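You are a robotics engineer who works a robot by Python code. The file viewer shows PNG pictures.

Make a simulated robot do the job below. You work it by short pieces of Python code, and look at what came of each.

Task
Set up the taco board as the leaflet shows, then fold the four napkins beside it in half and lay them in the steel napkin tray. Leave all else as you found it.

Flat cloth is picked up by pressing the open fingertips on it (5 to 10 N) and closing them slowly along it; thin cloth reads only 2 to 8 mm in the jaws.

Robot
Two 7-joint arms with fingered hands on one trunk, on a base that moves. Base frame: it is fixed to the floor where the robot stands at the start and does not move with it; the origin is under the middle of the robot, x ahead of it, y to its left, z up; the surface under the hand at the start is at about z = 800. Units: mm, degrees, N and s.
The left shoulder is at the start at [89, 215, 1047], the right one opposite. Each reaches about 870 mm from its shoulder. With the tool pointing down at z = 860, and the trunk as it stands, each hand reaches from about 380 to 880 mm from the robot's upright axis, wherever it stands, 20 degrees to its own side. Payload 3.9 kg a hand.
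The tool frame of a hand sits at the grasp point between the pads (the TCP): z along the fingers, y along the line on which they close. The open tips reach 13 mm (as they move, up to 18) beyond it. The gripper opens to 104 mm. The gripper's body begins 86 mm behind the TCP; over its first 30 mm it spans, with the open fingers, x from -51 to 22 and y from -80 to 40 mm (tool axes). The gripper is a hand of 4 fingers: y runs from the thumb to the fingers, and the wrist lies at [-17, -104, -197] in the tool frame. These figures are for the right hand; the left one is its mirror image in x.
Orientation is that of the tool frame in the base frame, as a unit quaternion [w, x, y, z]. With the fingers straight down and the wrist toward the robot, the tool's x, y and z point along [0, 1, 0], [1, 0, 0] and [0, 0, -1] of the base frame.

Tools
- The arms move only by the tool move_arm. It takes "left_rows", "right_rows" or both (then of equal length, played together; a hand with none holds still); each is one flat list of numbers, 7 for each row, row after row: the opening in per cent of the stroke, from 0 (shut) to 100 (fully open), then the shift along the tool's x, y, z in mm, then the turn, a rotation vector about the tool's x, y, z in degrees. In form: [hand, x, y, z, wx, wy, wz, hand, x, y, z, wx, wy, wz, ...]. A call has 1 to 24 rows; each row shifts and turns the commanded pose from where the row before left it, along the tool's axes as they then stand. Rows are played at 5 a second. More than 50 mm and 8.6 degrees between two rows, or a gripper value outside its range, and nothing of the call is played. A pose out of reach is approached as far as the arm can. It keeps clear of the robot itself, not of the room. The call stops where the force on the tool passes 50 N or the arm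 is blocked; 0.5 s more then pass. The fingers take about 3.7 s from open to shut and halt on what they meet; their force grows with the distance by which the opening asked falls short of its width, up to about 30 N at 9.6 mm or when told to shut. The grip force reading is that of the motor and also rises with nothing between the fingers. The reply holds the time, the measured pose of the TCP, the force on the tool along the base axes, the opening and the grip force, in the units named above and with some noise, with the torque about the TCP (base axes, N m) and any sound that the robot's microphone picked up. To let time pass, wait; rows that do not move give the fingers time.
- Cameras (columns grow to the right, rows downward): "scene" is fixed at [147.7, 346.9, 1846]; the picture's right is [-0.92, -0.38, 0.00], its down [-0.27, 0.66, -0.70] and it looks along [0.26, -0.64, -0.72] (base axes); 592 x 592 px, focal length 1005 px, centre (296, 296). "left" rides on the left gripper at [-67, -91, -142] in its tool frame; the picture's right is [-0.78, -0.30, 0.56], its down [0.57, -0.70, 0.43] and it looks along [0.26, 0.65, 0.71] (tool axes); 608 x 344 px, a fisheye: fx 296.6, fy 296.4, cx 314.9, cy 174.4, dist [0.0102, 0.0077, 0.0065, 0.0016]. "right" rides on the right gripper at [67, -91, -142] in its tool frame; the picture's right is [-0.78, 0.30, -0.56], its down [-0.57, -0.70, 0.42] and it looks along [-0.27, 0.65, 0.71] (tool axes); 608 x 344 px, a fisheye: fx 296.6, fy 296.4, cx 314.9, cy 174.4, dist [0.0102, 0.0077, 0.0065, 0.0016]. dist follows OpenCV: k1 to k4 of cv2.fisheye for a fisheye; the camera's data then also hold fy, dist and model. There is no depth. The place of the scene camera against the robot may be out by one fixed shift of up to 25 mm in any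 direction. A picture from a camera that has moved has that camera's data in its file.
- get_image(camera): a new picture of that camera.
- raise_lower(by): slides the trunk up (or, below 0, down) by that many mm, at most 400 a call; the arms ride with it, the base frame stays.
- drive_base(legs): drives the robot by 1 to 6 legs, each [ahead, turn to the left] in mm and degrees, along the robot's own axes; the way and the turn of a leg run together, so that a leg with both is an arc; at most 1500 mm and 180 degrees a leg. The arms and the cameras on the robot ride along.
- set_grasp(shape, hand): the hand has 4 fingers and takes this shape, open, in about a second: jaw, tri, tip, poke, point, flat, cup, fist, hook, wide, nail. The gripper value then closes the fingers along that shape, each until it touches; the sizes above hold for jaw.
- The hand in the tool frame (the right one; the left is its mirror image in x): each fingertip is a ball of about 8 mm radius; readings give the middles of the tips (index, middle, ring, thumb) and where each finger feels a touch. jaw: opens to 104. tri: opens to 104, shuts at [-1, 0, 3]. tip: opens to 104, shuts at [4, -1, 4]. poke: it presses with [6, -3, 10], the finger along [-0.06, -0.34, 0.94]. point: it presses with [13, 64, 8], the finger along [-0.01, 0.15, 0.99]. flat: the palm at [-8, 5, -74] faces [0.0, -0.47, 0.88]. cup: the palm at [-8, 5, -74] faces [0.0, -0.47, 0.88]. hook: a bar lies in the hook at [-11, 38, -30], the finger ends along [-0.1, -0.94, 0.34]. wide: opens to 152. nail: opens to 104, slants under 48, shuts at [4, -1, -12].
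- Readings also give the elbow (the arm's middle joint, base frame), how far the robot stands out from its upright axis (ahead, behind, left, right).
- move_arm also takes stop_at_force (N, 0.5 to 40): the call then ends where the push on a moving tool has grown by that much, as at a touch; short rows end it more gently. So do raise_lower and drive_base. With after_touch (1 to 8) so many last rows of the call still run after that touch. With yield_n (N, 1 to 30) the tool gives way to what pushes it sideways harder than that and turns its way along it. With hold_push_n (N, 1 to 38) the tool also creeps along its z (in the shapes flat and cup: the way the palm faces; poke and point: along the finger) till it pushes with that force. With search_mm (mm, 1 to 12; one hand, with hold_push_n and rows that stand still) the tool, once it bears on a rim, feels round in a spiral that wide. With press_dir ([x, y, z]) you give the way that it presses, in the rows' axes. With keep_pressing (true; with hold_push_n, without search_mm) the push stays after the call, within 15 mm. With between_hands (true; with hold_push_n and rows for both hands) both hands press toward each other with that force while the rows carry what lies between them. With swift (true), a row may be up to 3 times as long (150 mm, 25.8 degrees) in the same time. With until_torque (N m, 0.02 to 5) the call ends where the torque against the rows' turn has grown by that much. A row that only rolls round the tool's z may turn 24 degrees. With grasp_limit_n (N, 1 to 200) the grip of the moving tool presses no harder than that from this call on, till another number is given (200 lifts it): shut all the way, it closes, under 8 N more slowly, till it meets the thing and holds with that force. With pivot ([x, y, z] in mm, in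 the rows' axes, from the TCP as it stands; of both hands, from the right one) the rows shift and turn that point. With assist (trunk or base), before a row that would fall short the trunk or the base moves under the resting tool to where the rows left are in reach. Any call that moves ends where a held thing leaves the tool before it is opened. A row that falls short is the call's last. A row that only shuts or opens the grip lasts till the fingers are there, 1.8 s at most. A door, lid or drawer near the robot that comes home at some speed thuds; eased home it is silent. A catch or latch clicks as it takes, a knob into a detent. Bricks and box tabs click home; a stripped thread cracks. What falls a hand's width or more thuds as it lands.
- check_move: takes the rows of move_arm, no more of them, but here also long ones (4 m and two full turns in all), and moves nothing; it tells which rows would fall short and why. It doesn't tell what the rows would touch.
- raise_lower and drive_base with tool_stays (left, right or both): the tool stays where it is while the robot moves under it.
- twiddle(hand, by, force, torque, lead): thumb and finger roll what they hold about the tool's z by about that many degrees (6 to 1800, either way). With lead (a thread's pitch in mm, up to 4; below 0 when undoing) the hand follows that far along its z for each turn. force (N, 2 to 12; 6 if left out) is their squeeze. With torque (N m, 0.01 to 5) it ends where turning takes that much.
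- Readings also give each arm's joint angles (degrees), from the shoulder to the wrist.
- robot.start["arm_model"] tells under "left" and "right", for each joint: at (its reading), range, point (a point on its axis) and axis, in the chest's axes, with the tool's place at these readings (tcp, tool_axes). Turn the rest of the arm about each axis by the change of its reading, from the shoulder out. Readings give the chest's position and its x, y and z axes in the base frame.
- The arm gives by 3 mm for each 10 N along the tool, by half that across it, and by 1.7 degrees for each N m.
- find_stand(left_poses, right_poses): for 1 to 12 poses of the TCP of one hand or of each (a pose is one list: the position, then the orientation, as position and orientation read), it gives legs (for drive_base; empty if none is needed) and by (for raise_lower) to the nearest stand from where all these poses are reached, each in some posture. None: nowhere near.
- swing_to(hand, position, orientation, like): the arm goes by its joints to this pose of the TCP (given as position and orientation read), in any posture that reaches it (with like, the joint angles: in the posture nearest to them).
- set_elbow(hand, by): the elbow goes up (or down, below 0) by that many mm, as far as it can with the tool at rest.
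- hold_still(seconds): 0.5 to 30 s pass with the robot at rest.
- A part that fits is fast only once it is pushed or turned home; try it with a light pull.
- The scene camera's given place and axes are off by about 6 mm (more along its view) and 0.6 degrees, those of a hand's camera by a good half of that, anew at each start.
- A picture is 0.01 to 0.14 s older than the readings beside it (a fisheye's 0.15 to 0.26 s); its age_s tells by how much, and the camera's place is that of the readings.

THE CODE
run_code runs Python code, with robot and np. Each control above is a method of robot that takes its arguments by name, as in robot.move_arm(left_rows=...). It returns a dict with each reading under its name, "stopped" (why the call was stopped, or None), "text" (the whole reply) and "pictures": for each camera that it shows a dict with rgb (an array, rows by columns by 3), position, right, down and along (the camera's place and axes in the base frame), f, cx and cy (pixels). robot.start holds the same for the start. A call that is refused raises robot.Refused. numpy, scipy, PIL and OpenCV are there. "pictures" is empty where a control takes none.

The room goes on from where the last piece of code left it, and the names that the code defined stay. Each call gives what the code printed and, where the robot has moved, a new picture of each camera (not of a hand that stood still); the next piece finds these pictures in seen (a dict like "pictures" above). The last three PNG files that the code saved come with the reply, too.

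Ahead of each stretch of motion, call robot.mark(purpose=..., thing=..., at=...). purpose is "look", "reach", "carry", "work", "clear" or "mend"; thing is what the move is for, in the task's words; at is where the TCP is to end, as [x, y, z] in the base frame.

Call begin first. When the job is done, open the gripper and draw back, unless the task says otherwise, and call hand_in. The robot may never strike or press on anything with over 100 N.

Request:
begin()

```text
The code runs in /workdir/runs/start0.
time_s: 0.0
left_position: [566.9, -73.4, 1033.5]
left_orientation: [0.0, 0.707, 0.708, 0.0]
left_contact_force: [0.0, 0.0, 0.0]
left_wrist_torque: [0.0, 0.0, 0.0]
left_grip_width: 103.7
left_grasp_force: 0.0
left_shape: jaw
left_fingertips: [[-12.1, 58.8, 2.9], [10.7, 59.4, 4.0], [35.0, 60.3, 0.3], [0.0, -61.0, 1.5]]
left_joint angles: [110.9, 39.1, -71.7, 77.8, -100.0, 86.7, -117.0]
left_elbow: [346.0, 261.0, 1174.0]
right_position: [358.2, -488.2, 948.0]
right_orientation: [-0.003, 0.705, 0.709, 0.001]
right_contact_force: [0.0, 0.0, 0.0]
right_wrist_torque: [0.0, 0.0, 0.0]
right_grip_width: 103.7
right_grasp_force: 0.2
right_shape: jaw
right_fingertips: [[12.1, 58.5, 2.2], [-11.6, 59.6, 3.4], [-35.7, 59.2, 0.7], [-0.2, -59.8, 1.3]]
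right_joint angles: [-20.6, 57.8, 59.1, 132.7, 80.9, -99.2, 10.5]
right_elbow: [6.0, -479.0, 896.0]
trunk travel left (down, up): [-473.0, 467.0]
robot x, y, heading: [1.9, -0.1, -0.1]
stands out: [640.0, 240.0, 320.0, 550.0]
chest position: [0.2, -0.2, 1019.8]
chest axes: [[1.0, 0.0, -0.0001], [0.0, 1.0, 0.0002], [0.0001, -0.0002, 1.0]]
at 0 s; pictures: scene, right, left
```

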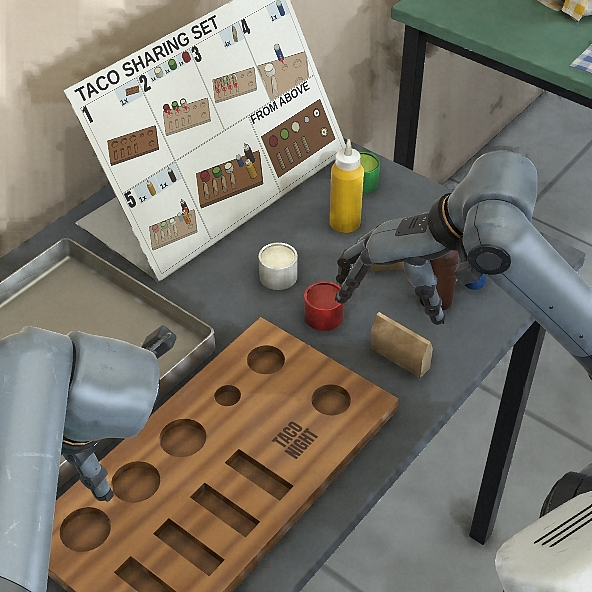

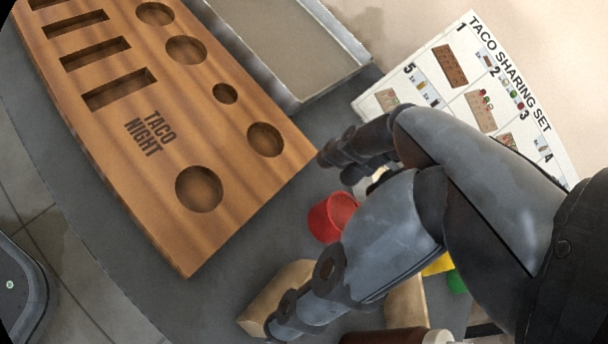

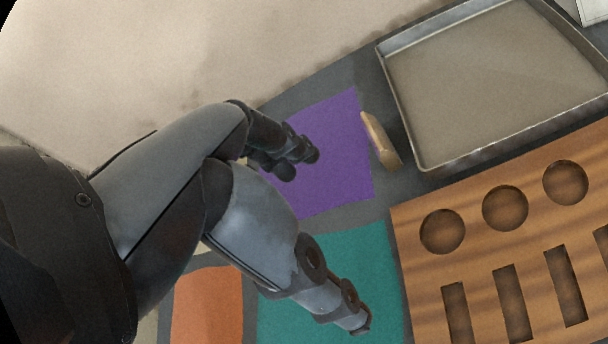

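```python
import cv2, os
from PIL import Image
print(robot.start.keys())
P=robot.start['pictures']
for k,v in P.items():
    print(k,{a:(b if a!='rgb' else b.shape) for a,b in v.items()})
def save(rgb,name,box=None,s=3):
    im=Image.fromarray(rgb)
    if box: im=im.crop(box)
    im=im.resize((int(im.width*s),int(im.height*s)),Image.LANCZOS)
    im.save(name)
save(P['scene']['rgb'],'a.png',(50,0,360,290),4)
save(P['scene']['rgb'],'b.png',(230,120,592,420),4)
save(P['right']['rgb'],'c.png',None,2.5)
print(robot.start['arm_model'])
```

```text
dict_keys(['stopped', 'text', 'time_s', 'left_position', 'left_orientation', 'left_contact_force', 'left_wrist_torque', 'left_grip_width', 'left_grasp_force', 'left_shape', 'left_fingertips', 'left_joint angles', 'left_elbow', 'right_position', 'right_orientation', 'right_contact_force', 'right_wrist_torque', 'right_grip_width', 'right_grasp_force', 'right_shape', 'right_fingertips', 'right_joint angles', 'right_elbow', 'trunk travel left (down, up)', 'robot x, y, heading', 'stands out', 'chest position', 'chest axes', 'pictures', 'arm_model'])
scene {'position': array([ 147.7,  346.9, 1846. ]), 'right': array([-0.9248, -0.3805,  0.    ]), 'down': array([-0.2731,  0.6639, -0.6962]), 'along': array([ 0.2649, -0.6439, -0.7178]), 'f': 1005.2, 'cx': 296.0, 'cy': 296.0, 'age_s': 0.066, 'rgb': (592, 592, 3)}
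right {'position': array([ 267.8, -422.7, 1090.8]), 'right': array([ 0.3022, -0.7762,  0.5533]), 'down': array([-0.6984, -0.5754, -0.4257]), 'along': array([ 0.6487, -0.2578, -0.716 ]), 'f': 296.6, 'cx': 314.9, 'cy': 174.4, 'fy': 296.4, 'dist': array([0.0102, 0.0077, 0.0065, 0.0016]), 'model': 'fisheye', 'age_s': 0.217, 'rgb': (344, 608, 3)}
left {'position': array([ 477.5, -140.1, 1174. ]), 'right': array([-0.293 , -0.7769, -0.5573]), 'down': array([-0.7027,  0.5703, -0.4256]), 'along': array([ 0.6484,  0.2669, -0.713 ]), 'f': 296.6, 'cx': 314.9, 'cy': 174.4, 'fy': 296.4, 'dist': array([0.0102, 0.0077, 0.0065, 0.0016]), 'model': 'fisheye', 'age_s': 0.248, 'rgb': (344, 608, 3)}
{'left': {'at': [110.88, 39.14, -71.72, 77.81, -100.02, 86.69, -117.01], 'range': [[-66.0, 170.0], [-23.0, 147.0], [-147.0, 147.0], [2.0, 144.0], [-164.0, 164.0], [-115.0, 115.0], [-172.0, 172.0]], 'point': [[69.9, 153.7, 0.1], [89.0, 215.0, 26.7], [164.2, 237.5, 63.7], [346.2, 261.3, 154.2], [413.4, 178.0, 190.5], [461.9, -56.1, 210.2], [495.0, -56.0, 166.3]], 'axis': [[0.0, -0.9554, -0.2954], [-0.3566, -0.276, 0.8926], [-0.8665, -0.2595, -0.4264], [0.4481, -0.0282, -0.8935], [-0.3979, 0.8888, -0.2275], [0.7104, 0.4554, 0.5367], [-0.6026, -0.0005, 0.7981]], 'slides': [False, False, False, False, False, False, False], 'tcp': [566.5, -72.8, 13.8], 'tool_axes': [[-0.0015, 1.0, -0.0004], [1.0, 0.0015, 0.0009], [0.0009, -0.0004, -1.0]]}, 'right': {'at': [-20.62, 57.77, 59.08, 132.71, 80.87, -99.24, 10.55], 'range': [[-66.0, 170.0], [-23.0, 147.0], [-147.0, 147.0], [2.0, 144.0], [-164.0, 164.0], [-115.0, 115.0], [-172.0, 172.0]], 'point': [[69.9, -153.4, 0.1], [62.6, -222.5, 1.4], [39.4, -294.6, -40.9], [5.5, -478.5, -123.9], [87.4, -487.5, -46.5], [254.0, -506.1, 124.9], [287.1, -505.8, 80.9]], 'axis':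 [[0.0, -0.9553, 0.2957], [-0.936, 0.1041, 0.3362], [-0.2674, -0.8316, -0.4868], [-0.6854, -0.191, 0.7027], [0.6791, 0.1808, 0.7115], [0.1508, -0.9829, 0.1058], [0.6001, 0.0059, -0.7999]], 'slides': [False, False, False, False, False, False, False], 'tcp': [358.0, -488.1, -71.8], 'tool_axes': [[-0.0044, 1.0, 0.0041], [1.0, 0.0045, -0.0022], [-0.0022, 0.004, -1.0]]}}
at 0 s; pictures: a.png, b.png, c.png
```

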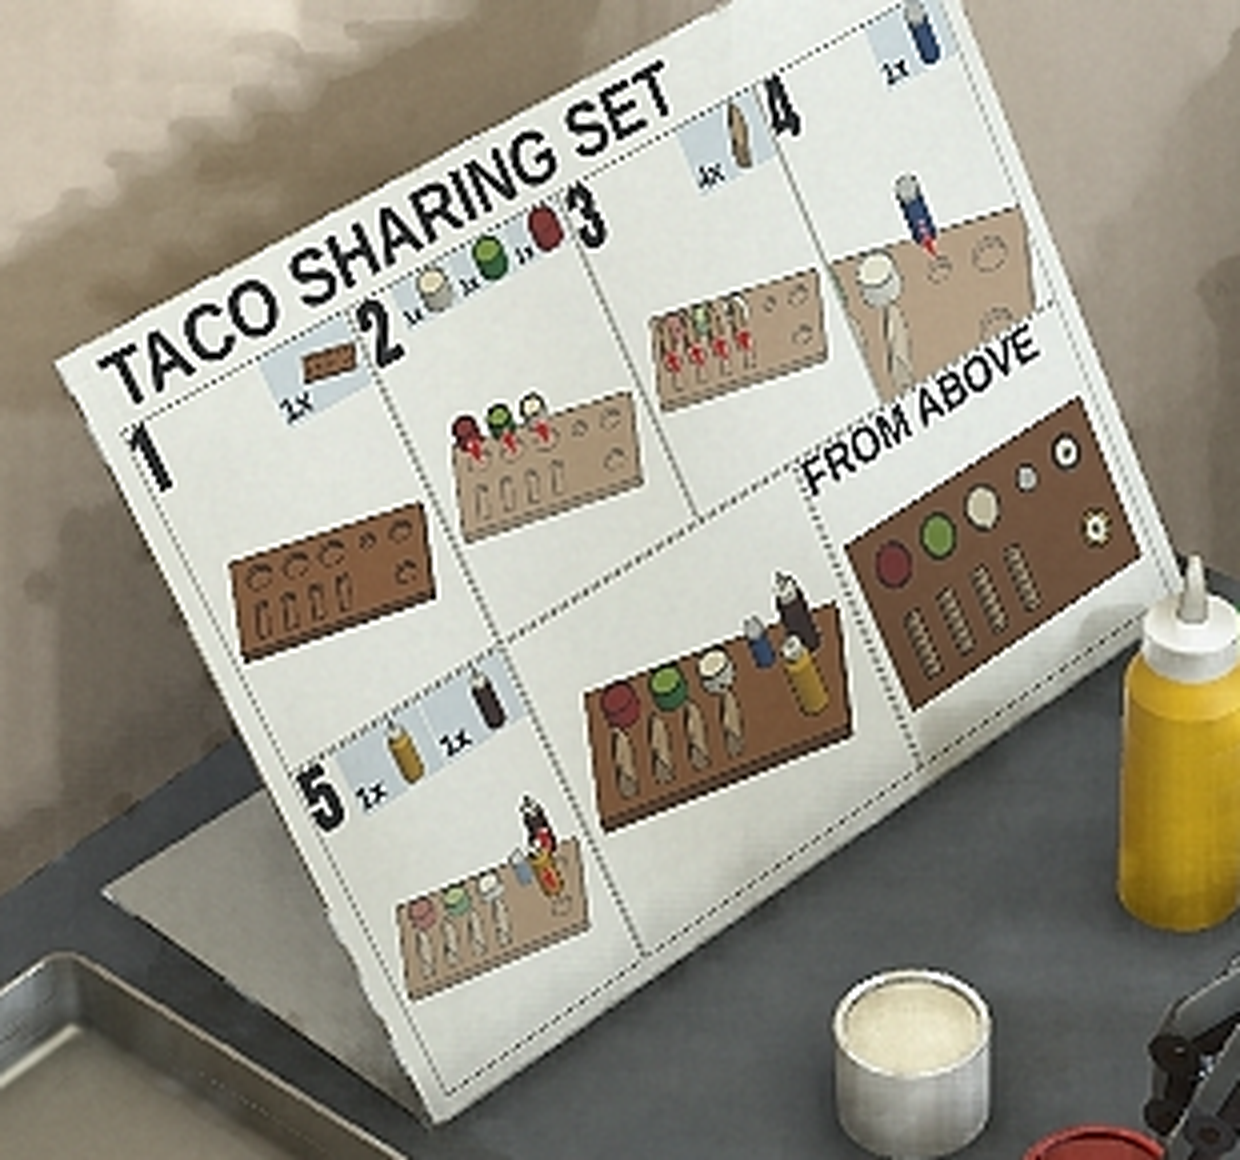

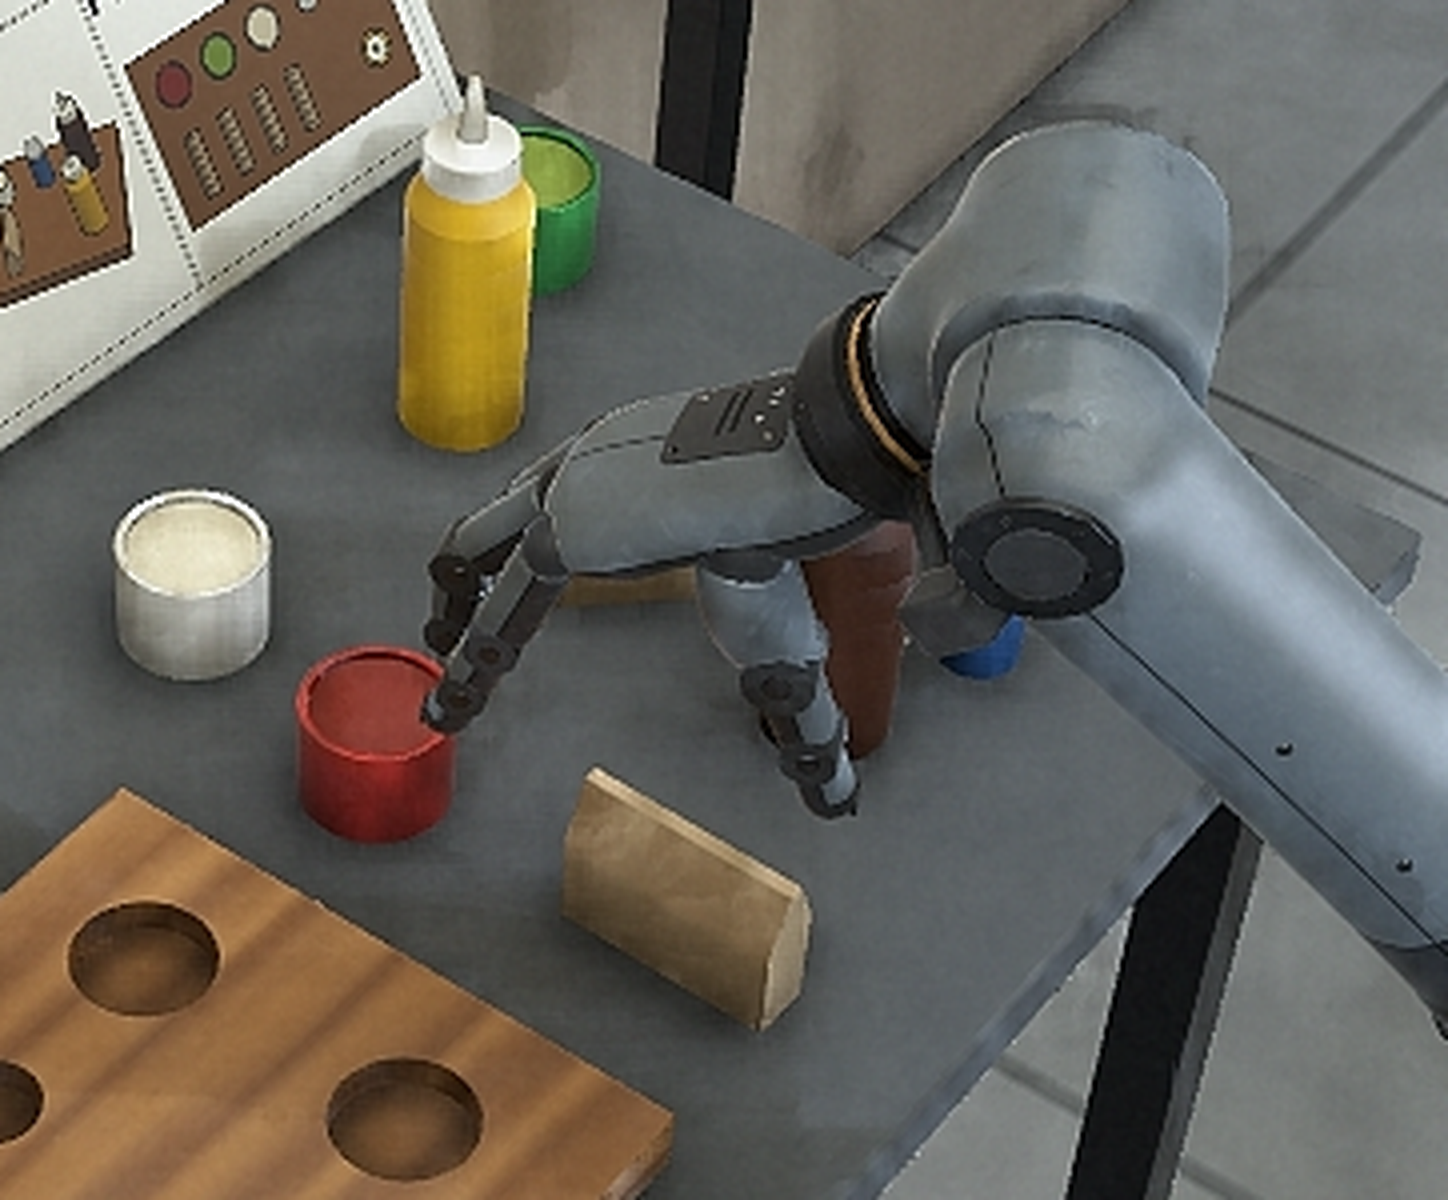

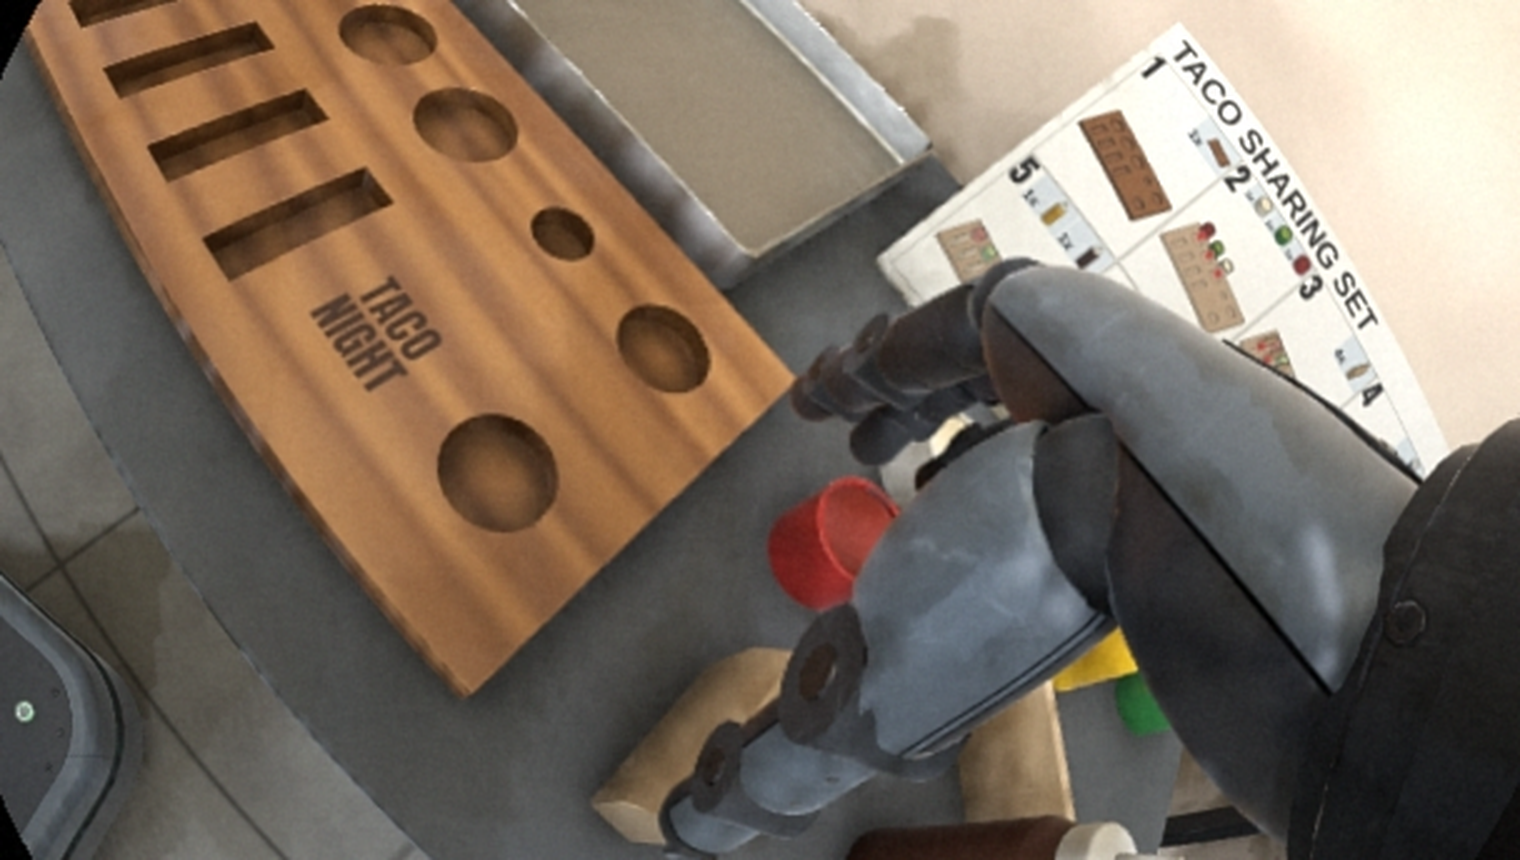

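```python
from scipy.spatial.transform import Rotation as Rot
def proj(c,pts):
    pts=np.asarray(pts,float); d=pts-c['position']
    x=d@c['right']; y=d@c['down']; z=d@c['along']
    if c.get('model')=='fisheye':
        r=np.hypot(x,y); th=np.arctan2(r,z); k=c['dist']
        td=th*(1+k[0]*th**2+k[1]*th**4+k[2]*th**6+k[3]*th**8)
        s=td/np.maximum(r,1e-9)
        return np.stack([c['cx']+c['f']*x*s,c['cy']+c['fy']*y*s],-1)
    return np.stack([c['cx']+c['f']*x/z,c['cy']+c['f']*y/z],-1)
def ray(c,u,v):
    if c.get('model')=='fisheye':
        a=(u-c['cx'])/c['f']; b=(v-c['cy'])/c['fy']; td=np.hypot(a,b); th=td; k=c['dist']
        for _ in range(30):
            th=td/(1+k[0]*th**2+k[1]*th**4+k[2]*th**6+k[3]*th**8)
        d=np.array([a/td*np.sin(th),b/td*np.sin(th),np.cos(th)])
    else:
        d=np.array([(u-c['cx'])/c['f'],(v-c['cy'])/c['f'],1.])
    w=d[0]*c['right']+d[1]*c['down']+d[2]*c['along']
    return w/np.linalg.norm(w)
def hit(c,u,v,z):
    w=ray(c,u,v); return c['position']+w*(z-c['position'][2])/w[2]
def tri(obs):
    A=np.zeros((3,3));b=np.zeros(3)
    for c,u,v in obs:
        w=ray(c,u,v);M=np.eye(3)-np.outer(w,w);A+=M;b+=M@c['position']
    p=np.linalg.solve(A,b)
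    return p,[np.round(proj(c,p)-[u,v],1) for c,u,v in obs]
def ortho(c,z,xr,yr,s=1.5,name=None,grid=50):
    xs=np.arange(xr[1],xr[0],-1/s); ys=np.arange(yr[1],yr[0],-1/s)
    X,Y=np.meshgrid(xs,ys,indexing='ij')
    pts=np.stack([X,Y,np.full_like(X,z)],-1)
    uv=proj(c,pts).astype(np.float32)
    im=cv2.remap(c['rgb'],uv[...,0],uv[...,1],cv2.INTER_CUBIC)
    im=np.ascontiguousarray(im)
    if grid:
        ov=im.copy()
        for x in range(int(np.ceil(xr[0]/grid))*grid,int(xr[1])+1,grid):
            r=int(round((xr[1]-x)*s)); cv2.line(ov,(0,r),(im.shape[1],r),(0,255,255),1)
        for y in range(int(np.ceil(yr[0]/grid))*grid,int(yr[1])+1,grid):
            q=int(round((yr[1]-y)*s)); cv2.line(ov,(q,0),(q,im.shape[0]),(0,255,255),1)
        im=cv2.addWeighted(im,0.7,ov,0.3,0)
        for x in range(int(np.ceil(xr[0]/grid))*grid,int(xr[1])+1,grid):
            r=int(round((xr[1]-x)*s)); cv2.putText(im,str(x),(2,r-2),0,0.4,(255,255,0),1)
        for y in range(int(np.ceil(yr[0]/grid))*grid,int(yr[1])+1,grid):
            q=int(round((yr[1]-y)*s)); cv2.putText(im,str(y),(q+2,12),0,0.4,(255,255,0),1)
    if name: Image.fromarray(im).save(name)
    return im
ortho(P['scene'],800,(200,950),(-900,200),1.3,'a.png')
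ortho(P['right'],800,(200,950),(-900,200),1.3,'b.png')
ortho(P['left'],800,(200,1000),(-400,700),1.3,'c.png')
```

```text
at 0 s; pictures: a.png, b.png, c.png
```

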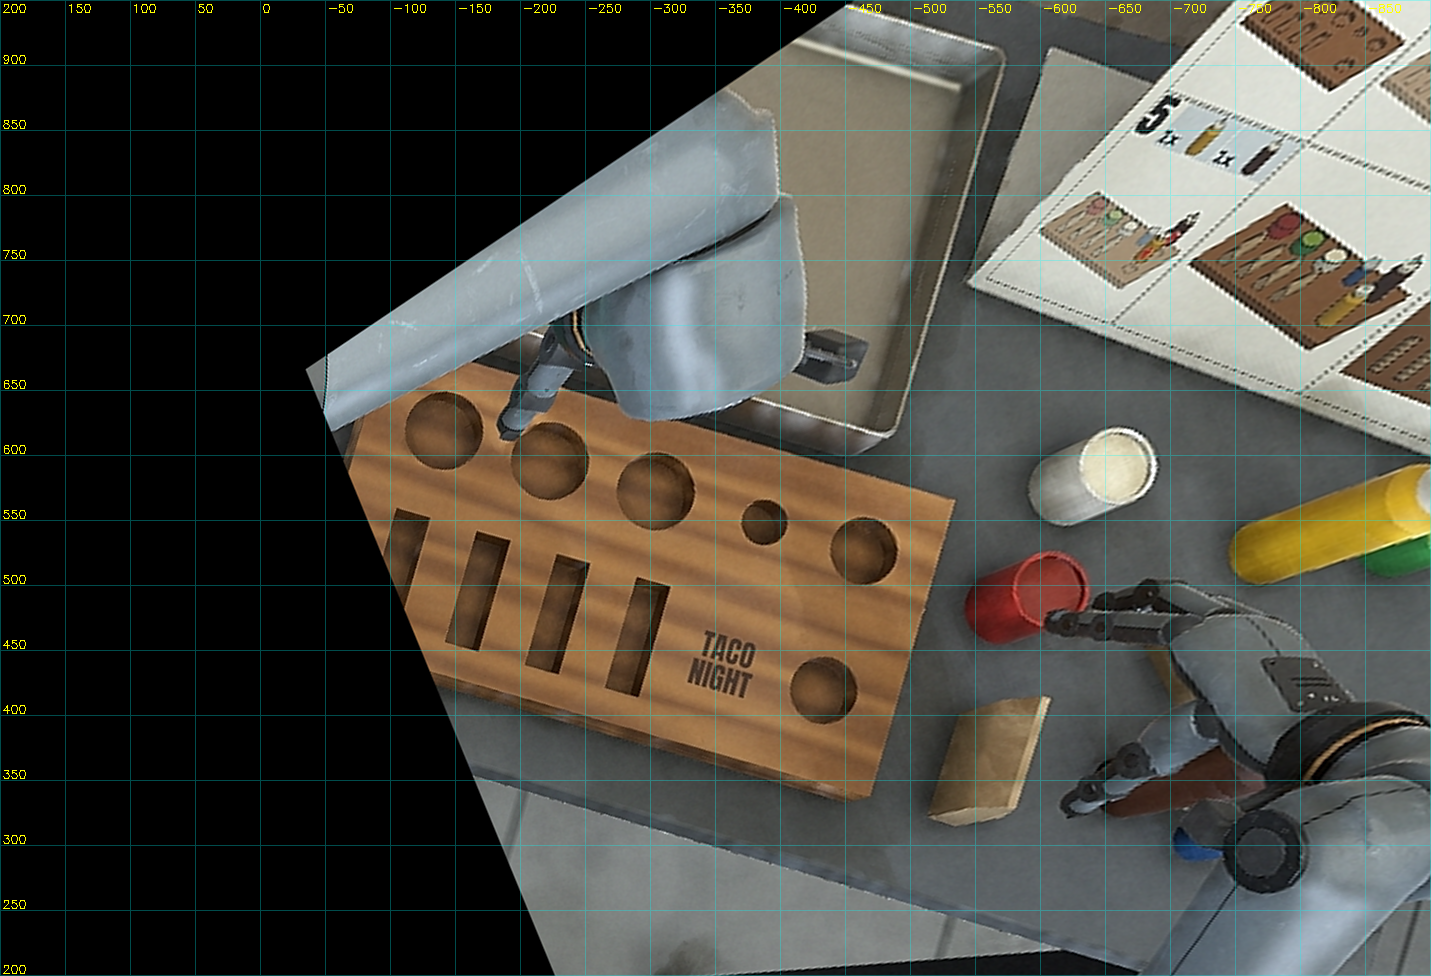

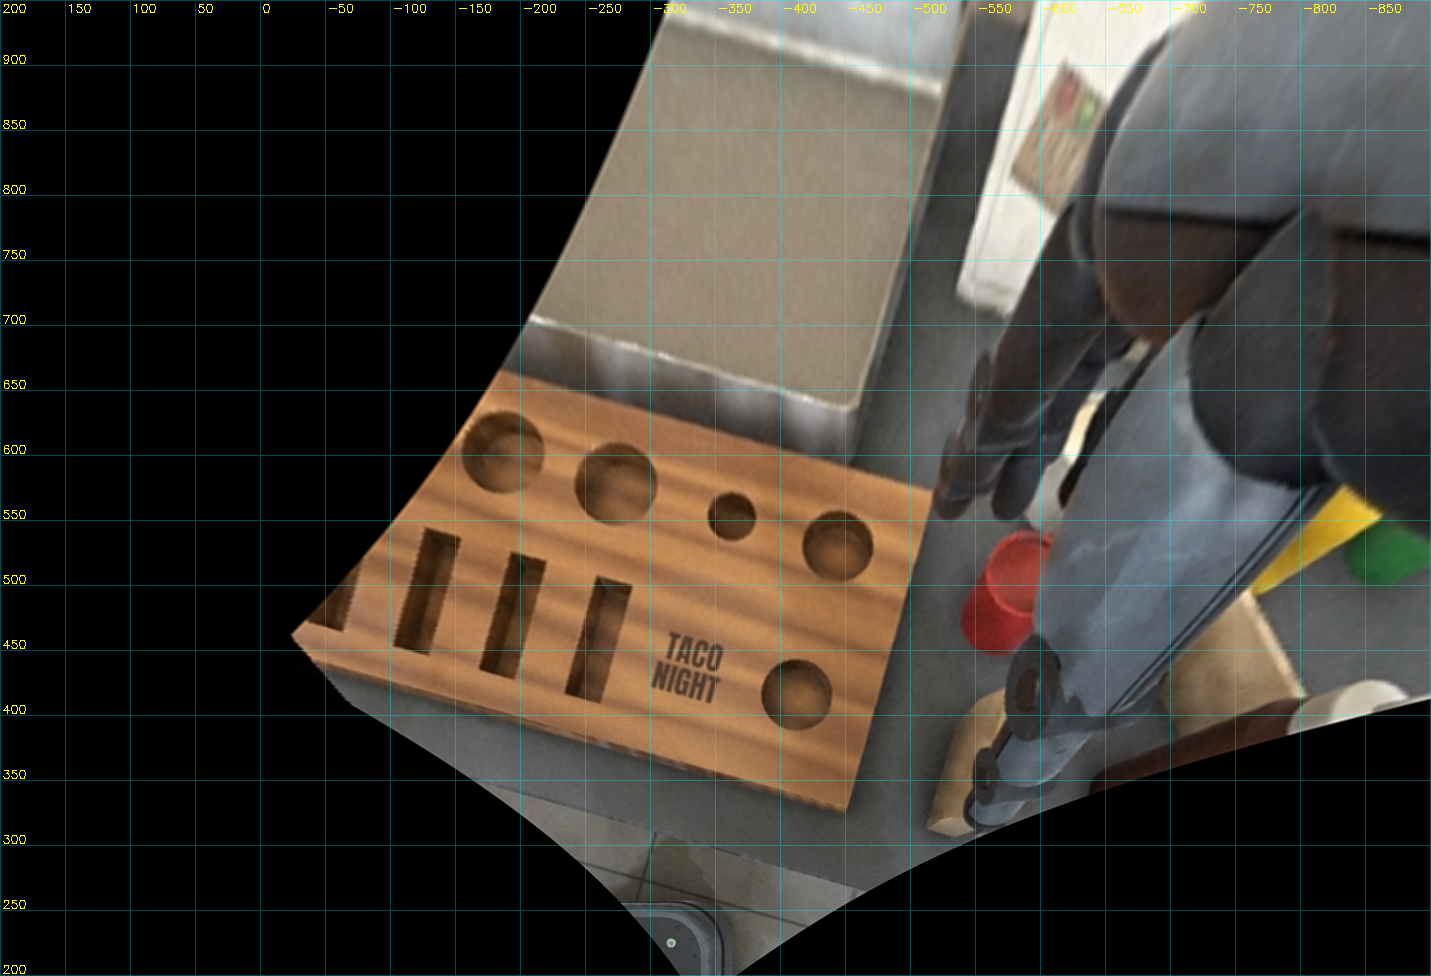

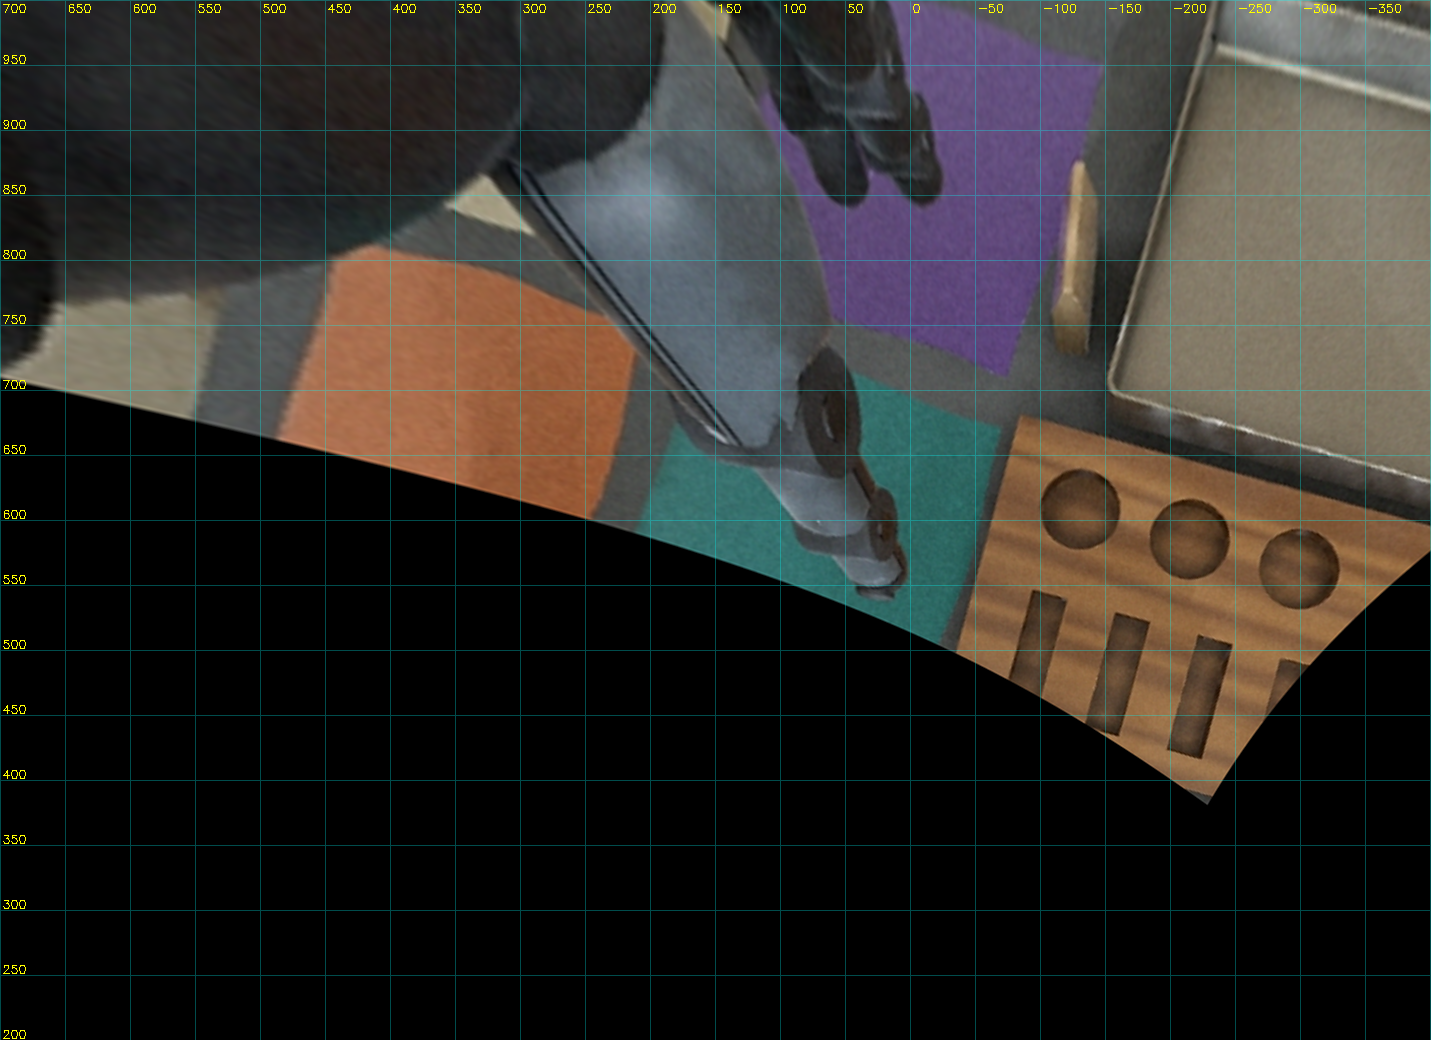

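```python
def grab(cam,n=4):
    ims=[]
    for i in range(n):
        r=robot.get_image(camera=cam); c=r['pictures'][cam]; ims.append(c['rgb'].astype(float))
    c=dict(c); c['rgb']=np.clip(np.mean(ims,0)+0.5,0,255).astype(np.uint8); 
    return c
S0=grab('scene',8); R0=grab('right',6); L0=grab('left',6)
for c in (S0,R0,L0): print(c['position'],c['right'],c['down'],c['along'])
save(S0['rgb'],'a.png',(30,280,420,592),4)
save(L0['rgb'],'b.png',None,2.5)
# rectify the leaflet
src=np.float32([[64,90],[288,-12],[348,150],[160,281]]); dst=np.float32([[0,0],[1400,0],[1400,1000],[0,1000]])
H=cv2.getPerspectiveTransform(src,dst)
Image.fromarray(cv2.warpPerspective(S0['rgb'],H,(1400,1000),flags=cv2.INTER_LANCZOS4)).save('c.png')
```

```text
[ 147.7  346.9 1846. ] [-0.9248 -0.3805  0.    ] [-0.2731  0.6639 -0.6962] [ 0.2649 -0.6439 -0.7178]
[ 267.8 -422.7 1090.8] [ 0.3022 -0.7762  0.5533] [-0.6984 -0.5754 -0.4257] [ 0.6487 -0.2578 -0.716 ]
[ 477.5 -140.1 1174. ] [-0.293  -0.7769 -0.5573] [-0.7027  0.5703 -0.4256] [ 0.6484  0.2669 -0.713 ]
at 0 s; pictures: a.png, b.png, c.png
```

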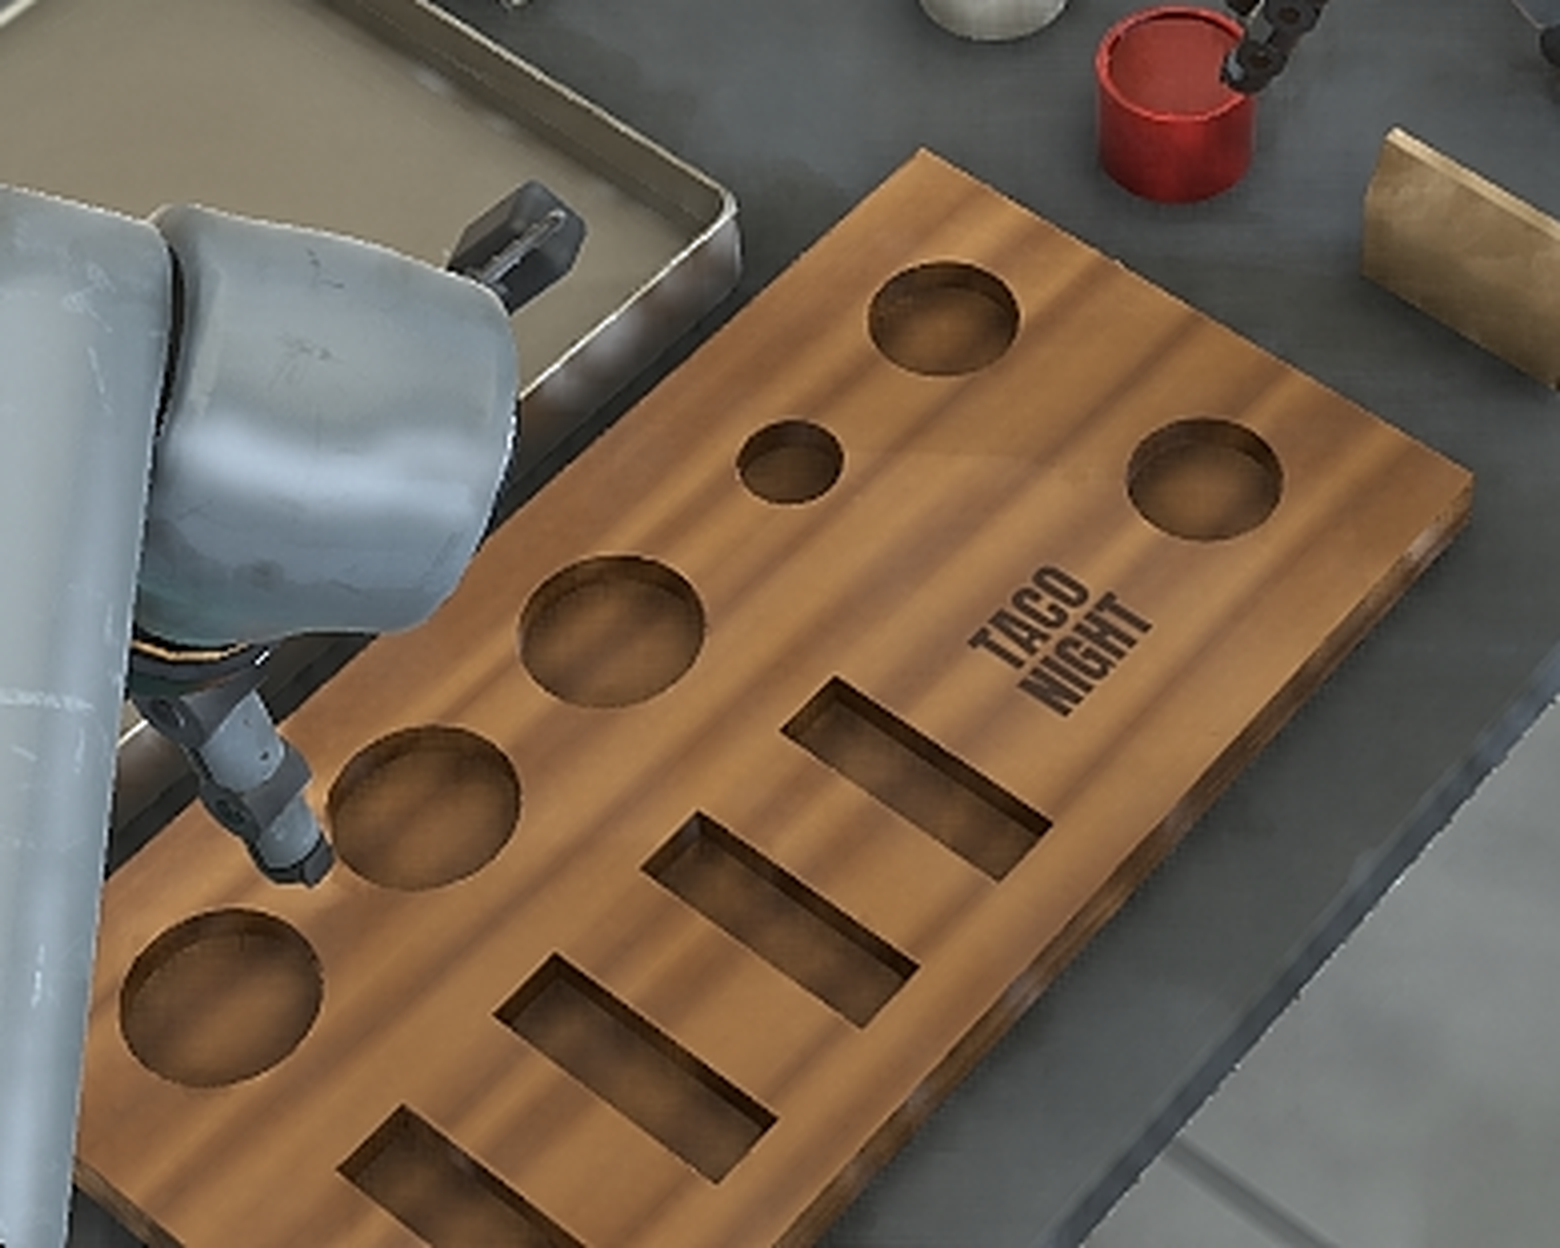

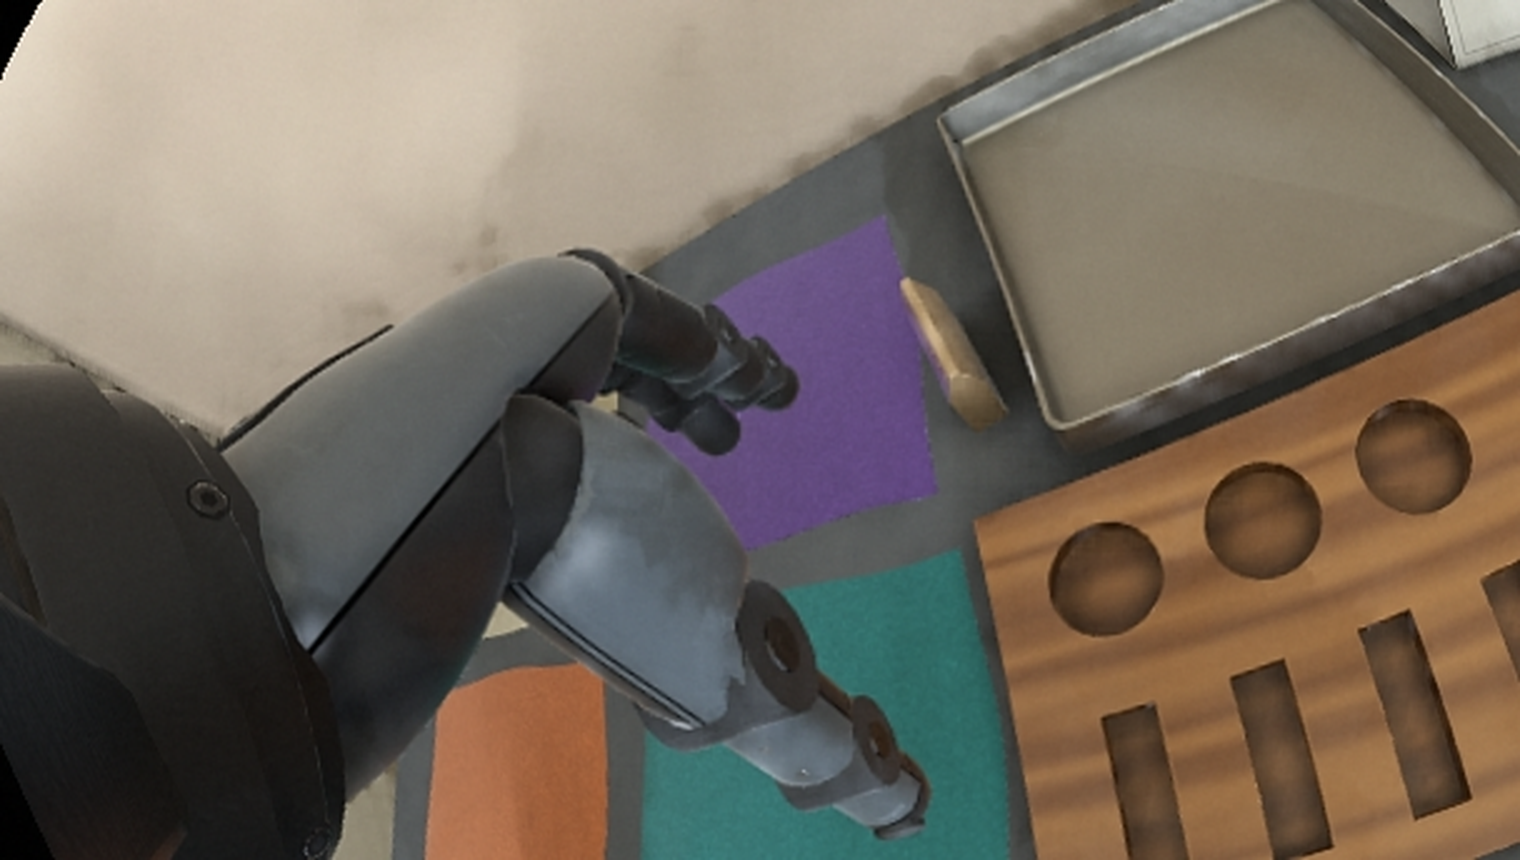

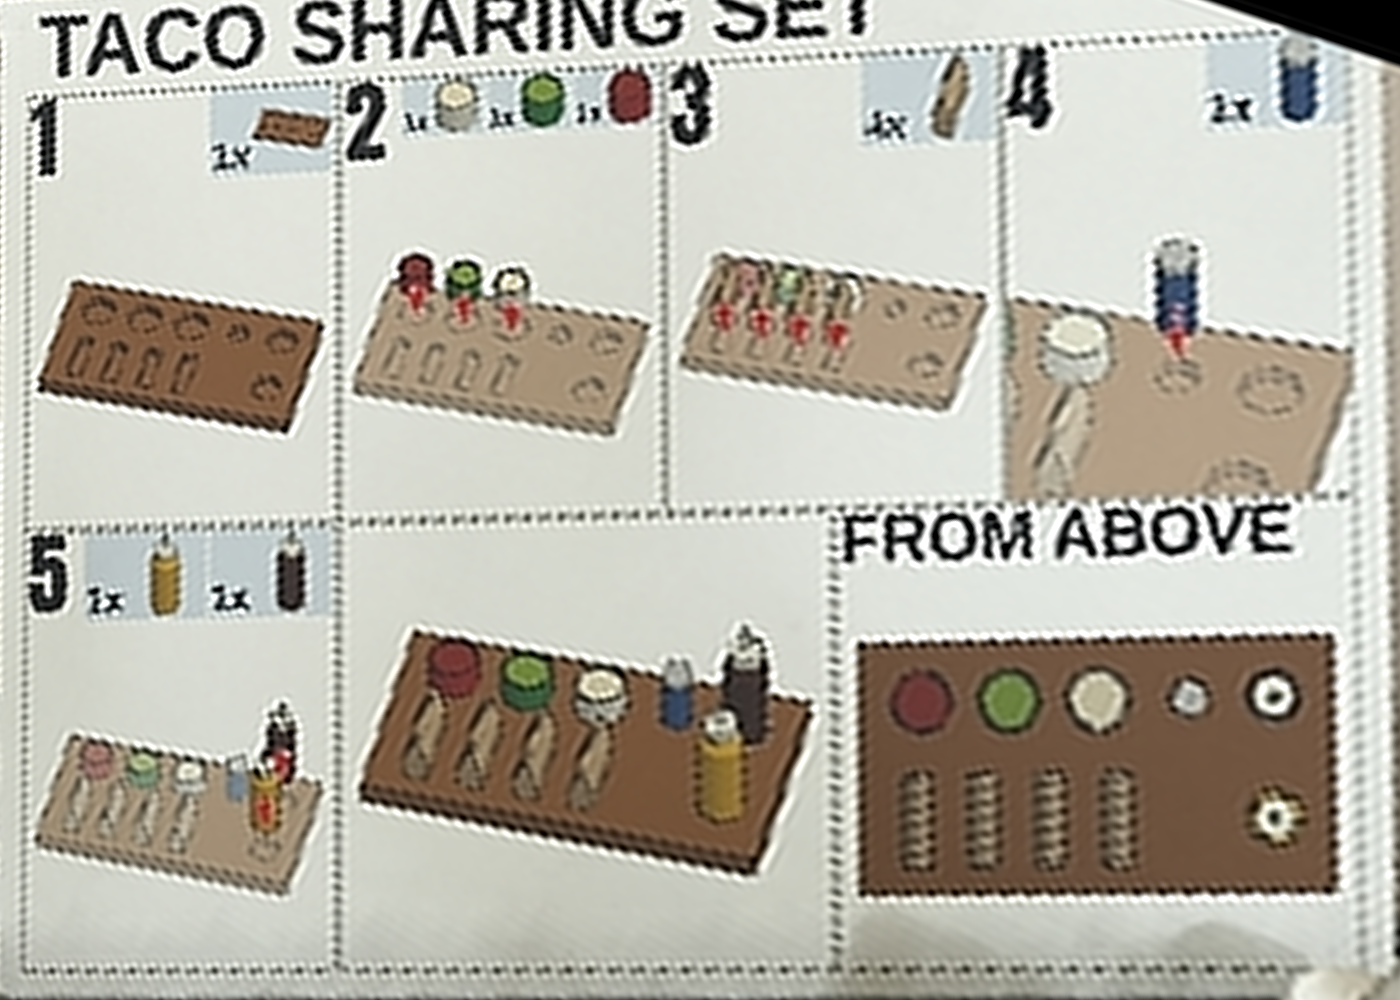

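```python
from scipy.optimize import least_squares
from scipy.ndimage import map_coordinates, gaussian_filter1d
def samp(c,pts,w=(0.5,0.35,0.15)):
    uv=proj(c,pts); g=c['rgb'].astype(float)@np.array(w)
    return map_coordinates(g,[uv[...,1],uv[...,0]],order=1,mode='nearest')
def edge_pts(c,base,nrm,rng=5,sign=1,w=(0.5,0.35,0.15),thr=1.5):
    t=np.arange(-rng,rng+.01,0.25)
    pts=base[:,None,:]+t[None,:,None]*nrm[:,None,:]
    g=samp(c,pts,w); d=gaussian_filter1d(g,2.5,axis=1,order=1)*4
    d=d*sign if sign else np.abs(d)
    i=np.argmax(d[:,2:-2],1)+2; st=d[np.arange(len(i)),i]
    p=base+t[i][:,None]*nrm
    uv=proj(c,p); H,W=c['rgb'].shape[:2]
    ok=(st>thr)&(uv[:,0]>2)&(uv[:,0]<W-3)&(uv[:,1]>2)&(uv[:,1]<H-3)
    return p[ok],st[ok]
def fit_circle(c,x,y,r,z,rng=(7,4,2.5),sign=1,arc=(0,360),w=(0.5,0.35,0.15),fixr=False):
    for g in rng:
        a=np.radians(np.linspace(arc[0],arc[1],90,endpoint=False)); n=np.stack([np.cos(a),np.sin(a),0*a],1)
        p,st=edge_pts(c,np.array([x,y,z])+r*n,n,g,sign,w)
        f=lambda q:np.hypot(p[:,0]-q[0],p[:,1]-q[1])-(r if fixr else q[2])
        s=least_squares(f,[x,y,r],loss='cauchy',f_scale=0.5); x,y=s.x[:2]; r=r if fixr else s.x[2]
    res=f(s.x); good=np.abs(res)<1
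    return np.array([x,y,r]),p[good],good.mean()
def to_z(c,p800,z):
    p=np.array([p800[0],p800[1],800.]); return (c['position']+(p-c['position'])*(z-c['position'][2])/(800-c['position'][2]))[:2]
init={'S':(S0,{'h1':(619,-141,29),'h2':(595,-222,29),'h3':(572,-304,29),'hs':(548,-388,17),'hb':(526,-464,25),'hy':(419,-433,25)}),
      'R':(R0,{'h2':(602,-187,29),'h3':(578,-274,29),'hs':(553,-362,17),'hb':(530,-444,25),'hy':(416,-413,25)}),
      'L':(L0,{'h1':(608,-131,29),'h2':(585,-214,29),'h3':(562,-299,29)})}
E={}
for k,(c,d) in init.items():
    for h,(x,y,r) in d.items():
        xy=to_z(c,(x,y),824)
        q,p,g=fit_circle(c,xy[0],xy[1],r,824)
        E[k,h]=(q,proj(c,p))
        print(k,h,q.round(1),round(g,2))
```

```text
S h1 [ 608.1 -130.1   29.3] 1.0
S h2 [ 585.3 -209.6   29.2] 0.97
S h3 [ 562.5 -289.2   29.2] 0.98
S hs [ 539.2 -370.9   17.1] 1.0
S hb [ 517.8 -445.5   25.3] 1.0
S hy [ 413.  -415.3   25.2] 1.0
R h2 [ 574.5 -206.2   29.2] 1.0
R h3 [ 552.1 -285.9   29.1] 0.99
R hs [ 529.3 -367.6   17. ] 1.0
R hb [ 508.3 -442.3   24.9] 1.0
R hy [ 403.5 -413.5   25.2] 1.0
L h1 [ 600.1 -131.2   28.9] 1.0
L h2 [ 578.5 -209.9   28.9] 1.0
L h3 [ 557.  -288.9   29. ] 1.0
at 0 s; pictures: none, as the robot has not moved
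```

```python
SH=np.array([-9.0,2.0,0.0])
def sc(c):
    c=dict(c); c['position']=np.array([147.7,346.9,1846.])+SH; return c
S=sc(S0)
def circ(x,y,r,z,n=72):
    a=np.linspace(0,2*np.pi,n+1); return np.stack([x+r*np.cos(a),y+r*np.sin(a),np.full(n+1,z,float)],1)
def view(c,name,box=None,s=4,curves=(),pts=(),ticks=True,gamma=1.0):
    H,W=c['rgb'].shape[:2]
    box=box or (0,0,W,H)
    rgb=c['rgb'] if gamma==1 else (255*(c['rgb']/255.)**gamma).astype(np.uint8)
    im=np.array(Image.fromarray(rgb).crop(box).resize((int((box[2]-box[0])*s),int((box[3]-box[1])*s)),Image.BICUBIC))
    T=lambda uv:((uv+0.5-np.array(box[:2]))*s-0.5)
    for cv in curves:
        q=np.round(T(proj(c,cv))*16).astype(np.int32); cv2.polylines(im,[q],False,(0,255,255),1,cv2.LINE_AA,4)
    for p in pts:
        q=np.round(T(proj(c,np.array(p,float)))).astype(int); cv2.drawMarker(im,(int(q[0]),int(q[1])),(255,0,255),cv2.MARKER_CROSS,10,1)
    if ticks:
        st=10 if s>=5 else 20
        for u in range(-(-box[0]//st)*st,box[2],st):
            x=int(T(np.array([u,0.]))[0]); cv2.line(im,(x,0),(x,8),(255,255,0),1); cv2.putText(im,str(u),(x+1,20),0,0.4,(255,255,0),1)
        for v in range(-(-box[1]//st)*st,box[3],st):
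            y=int(T(np.array([0.,v]))[1]); cv2.line(im,(0,y),(8,y),(255,255,0),1); cv2.putText(im,str(v),(10,y+4),0,0.4,(255,255,0),1)
    if name: Image.fromarray(im).save(name)
    return im
view(S,'a.png',(250,230,450,390),8)
view(S,'b.png',(310,125,400,245),10)
```

```text
at 0 s; pictures: a.png, b.png
```

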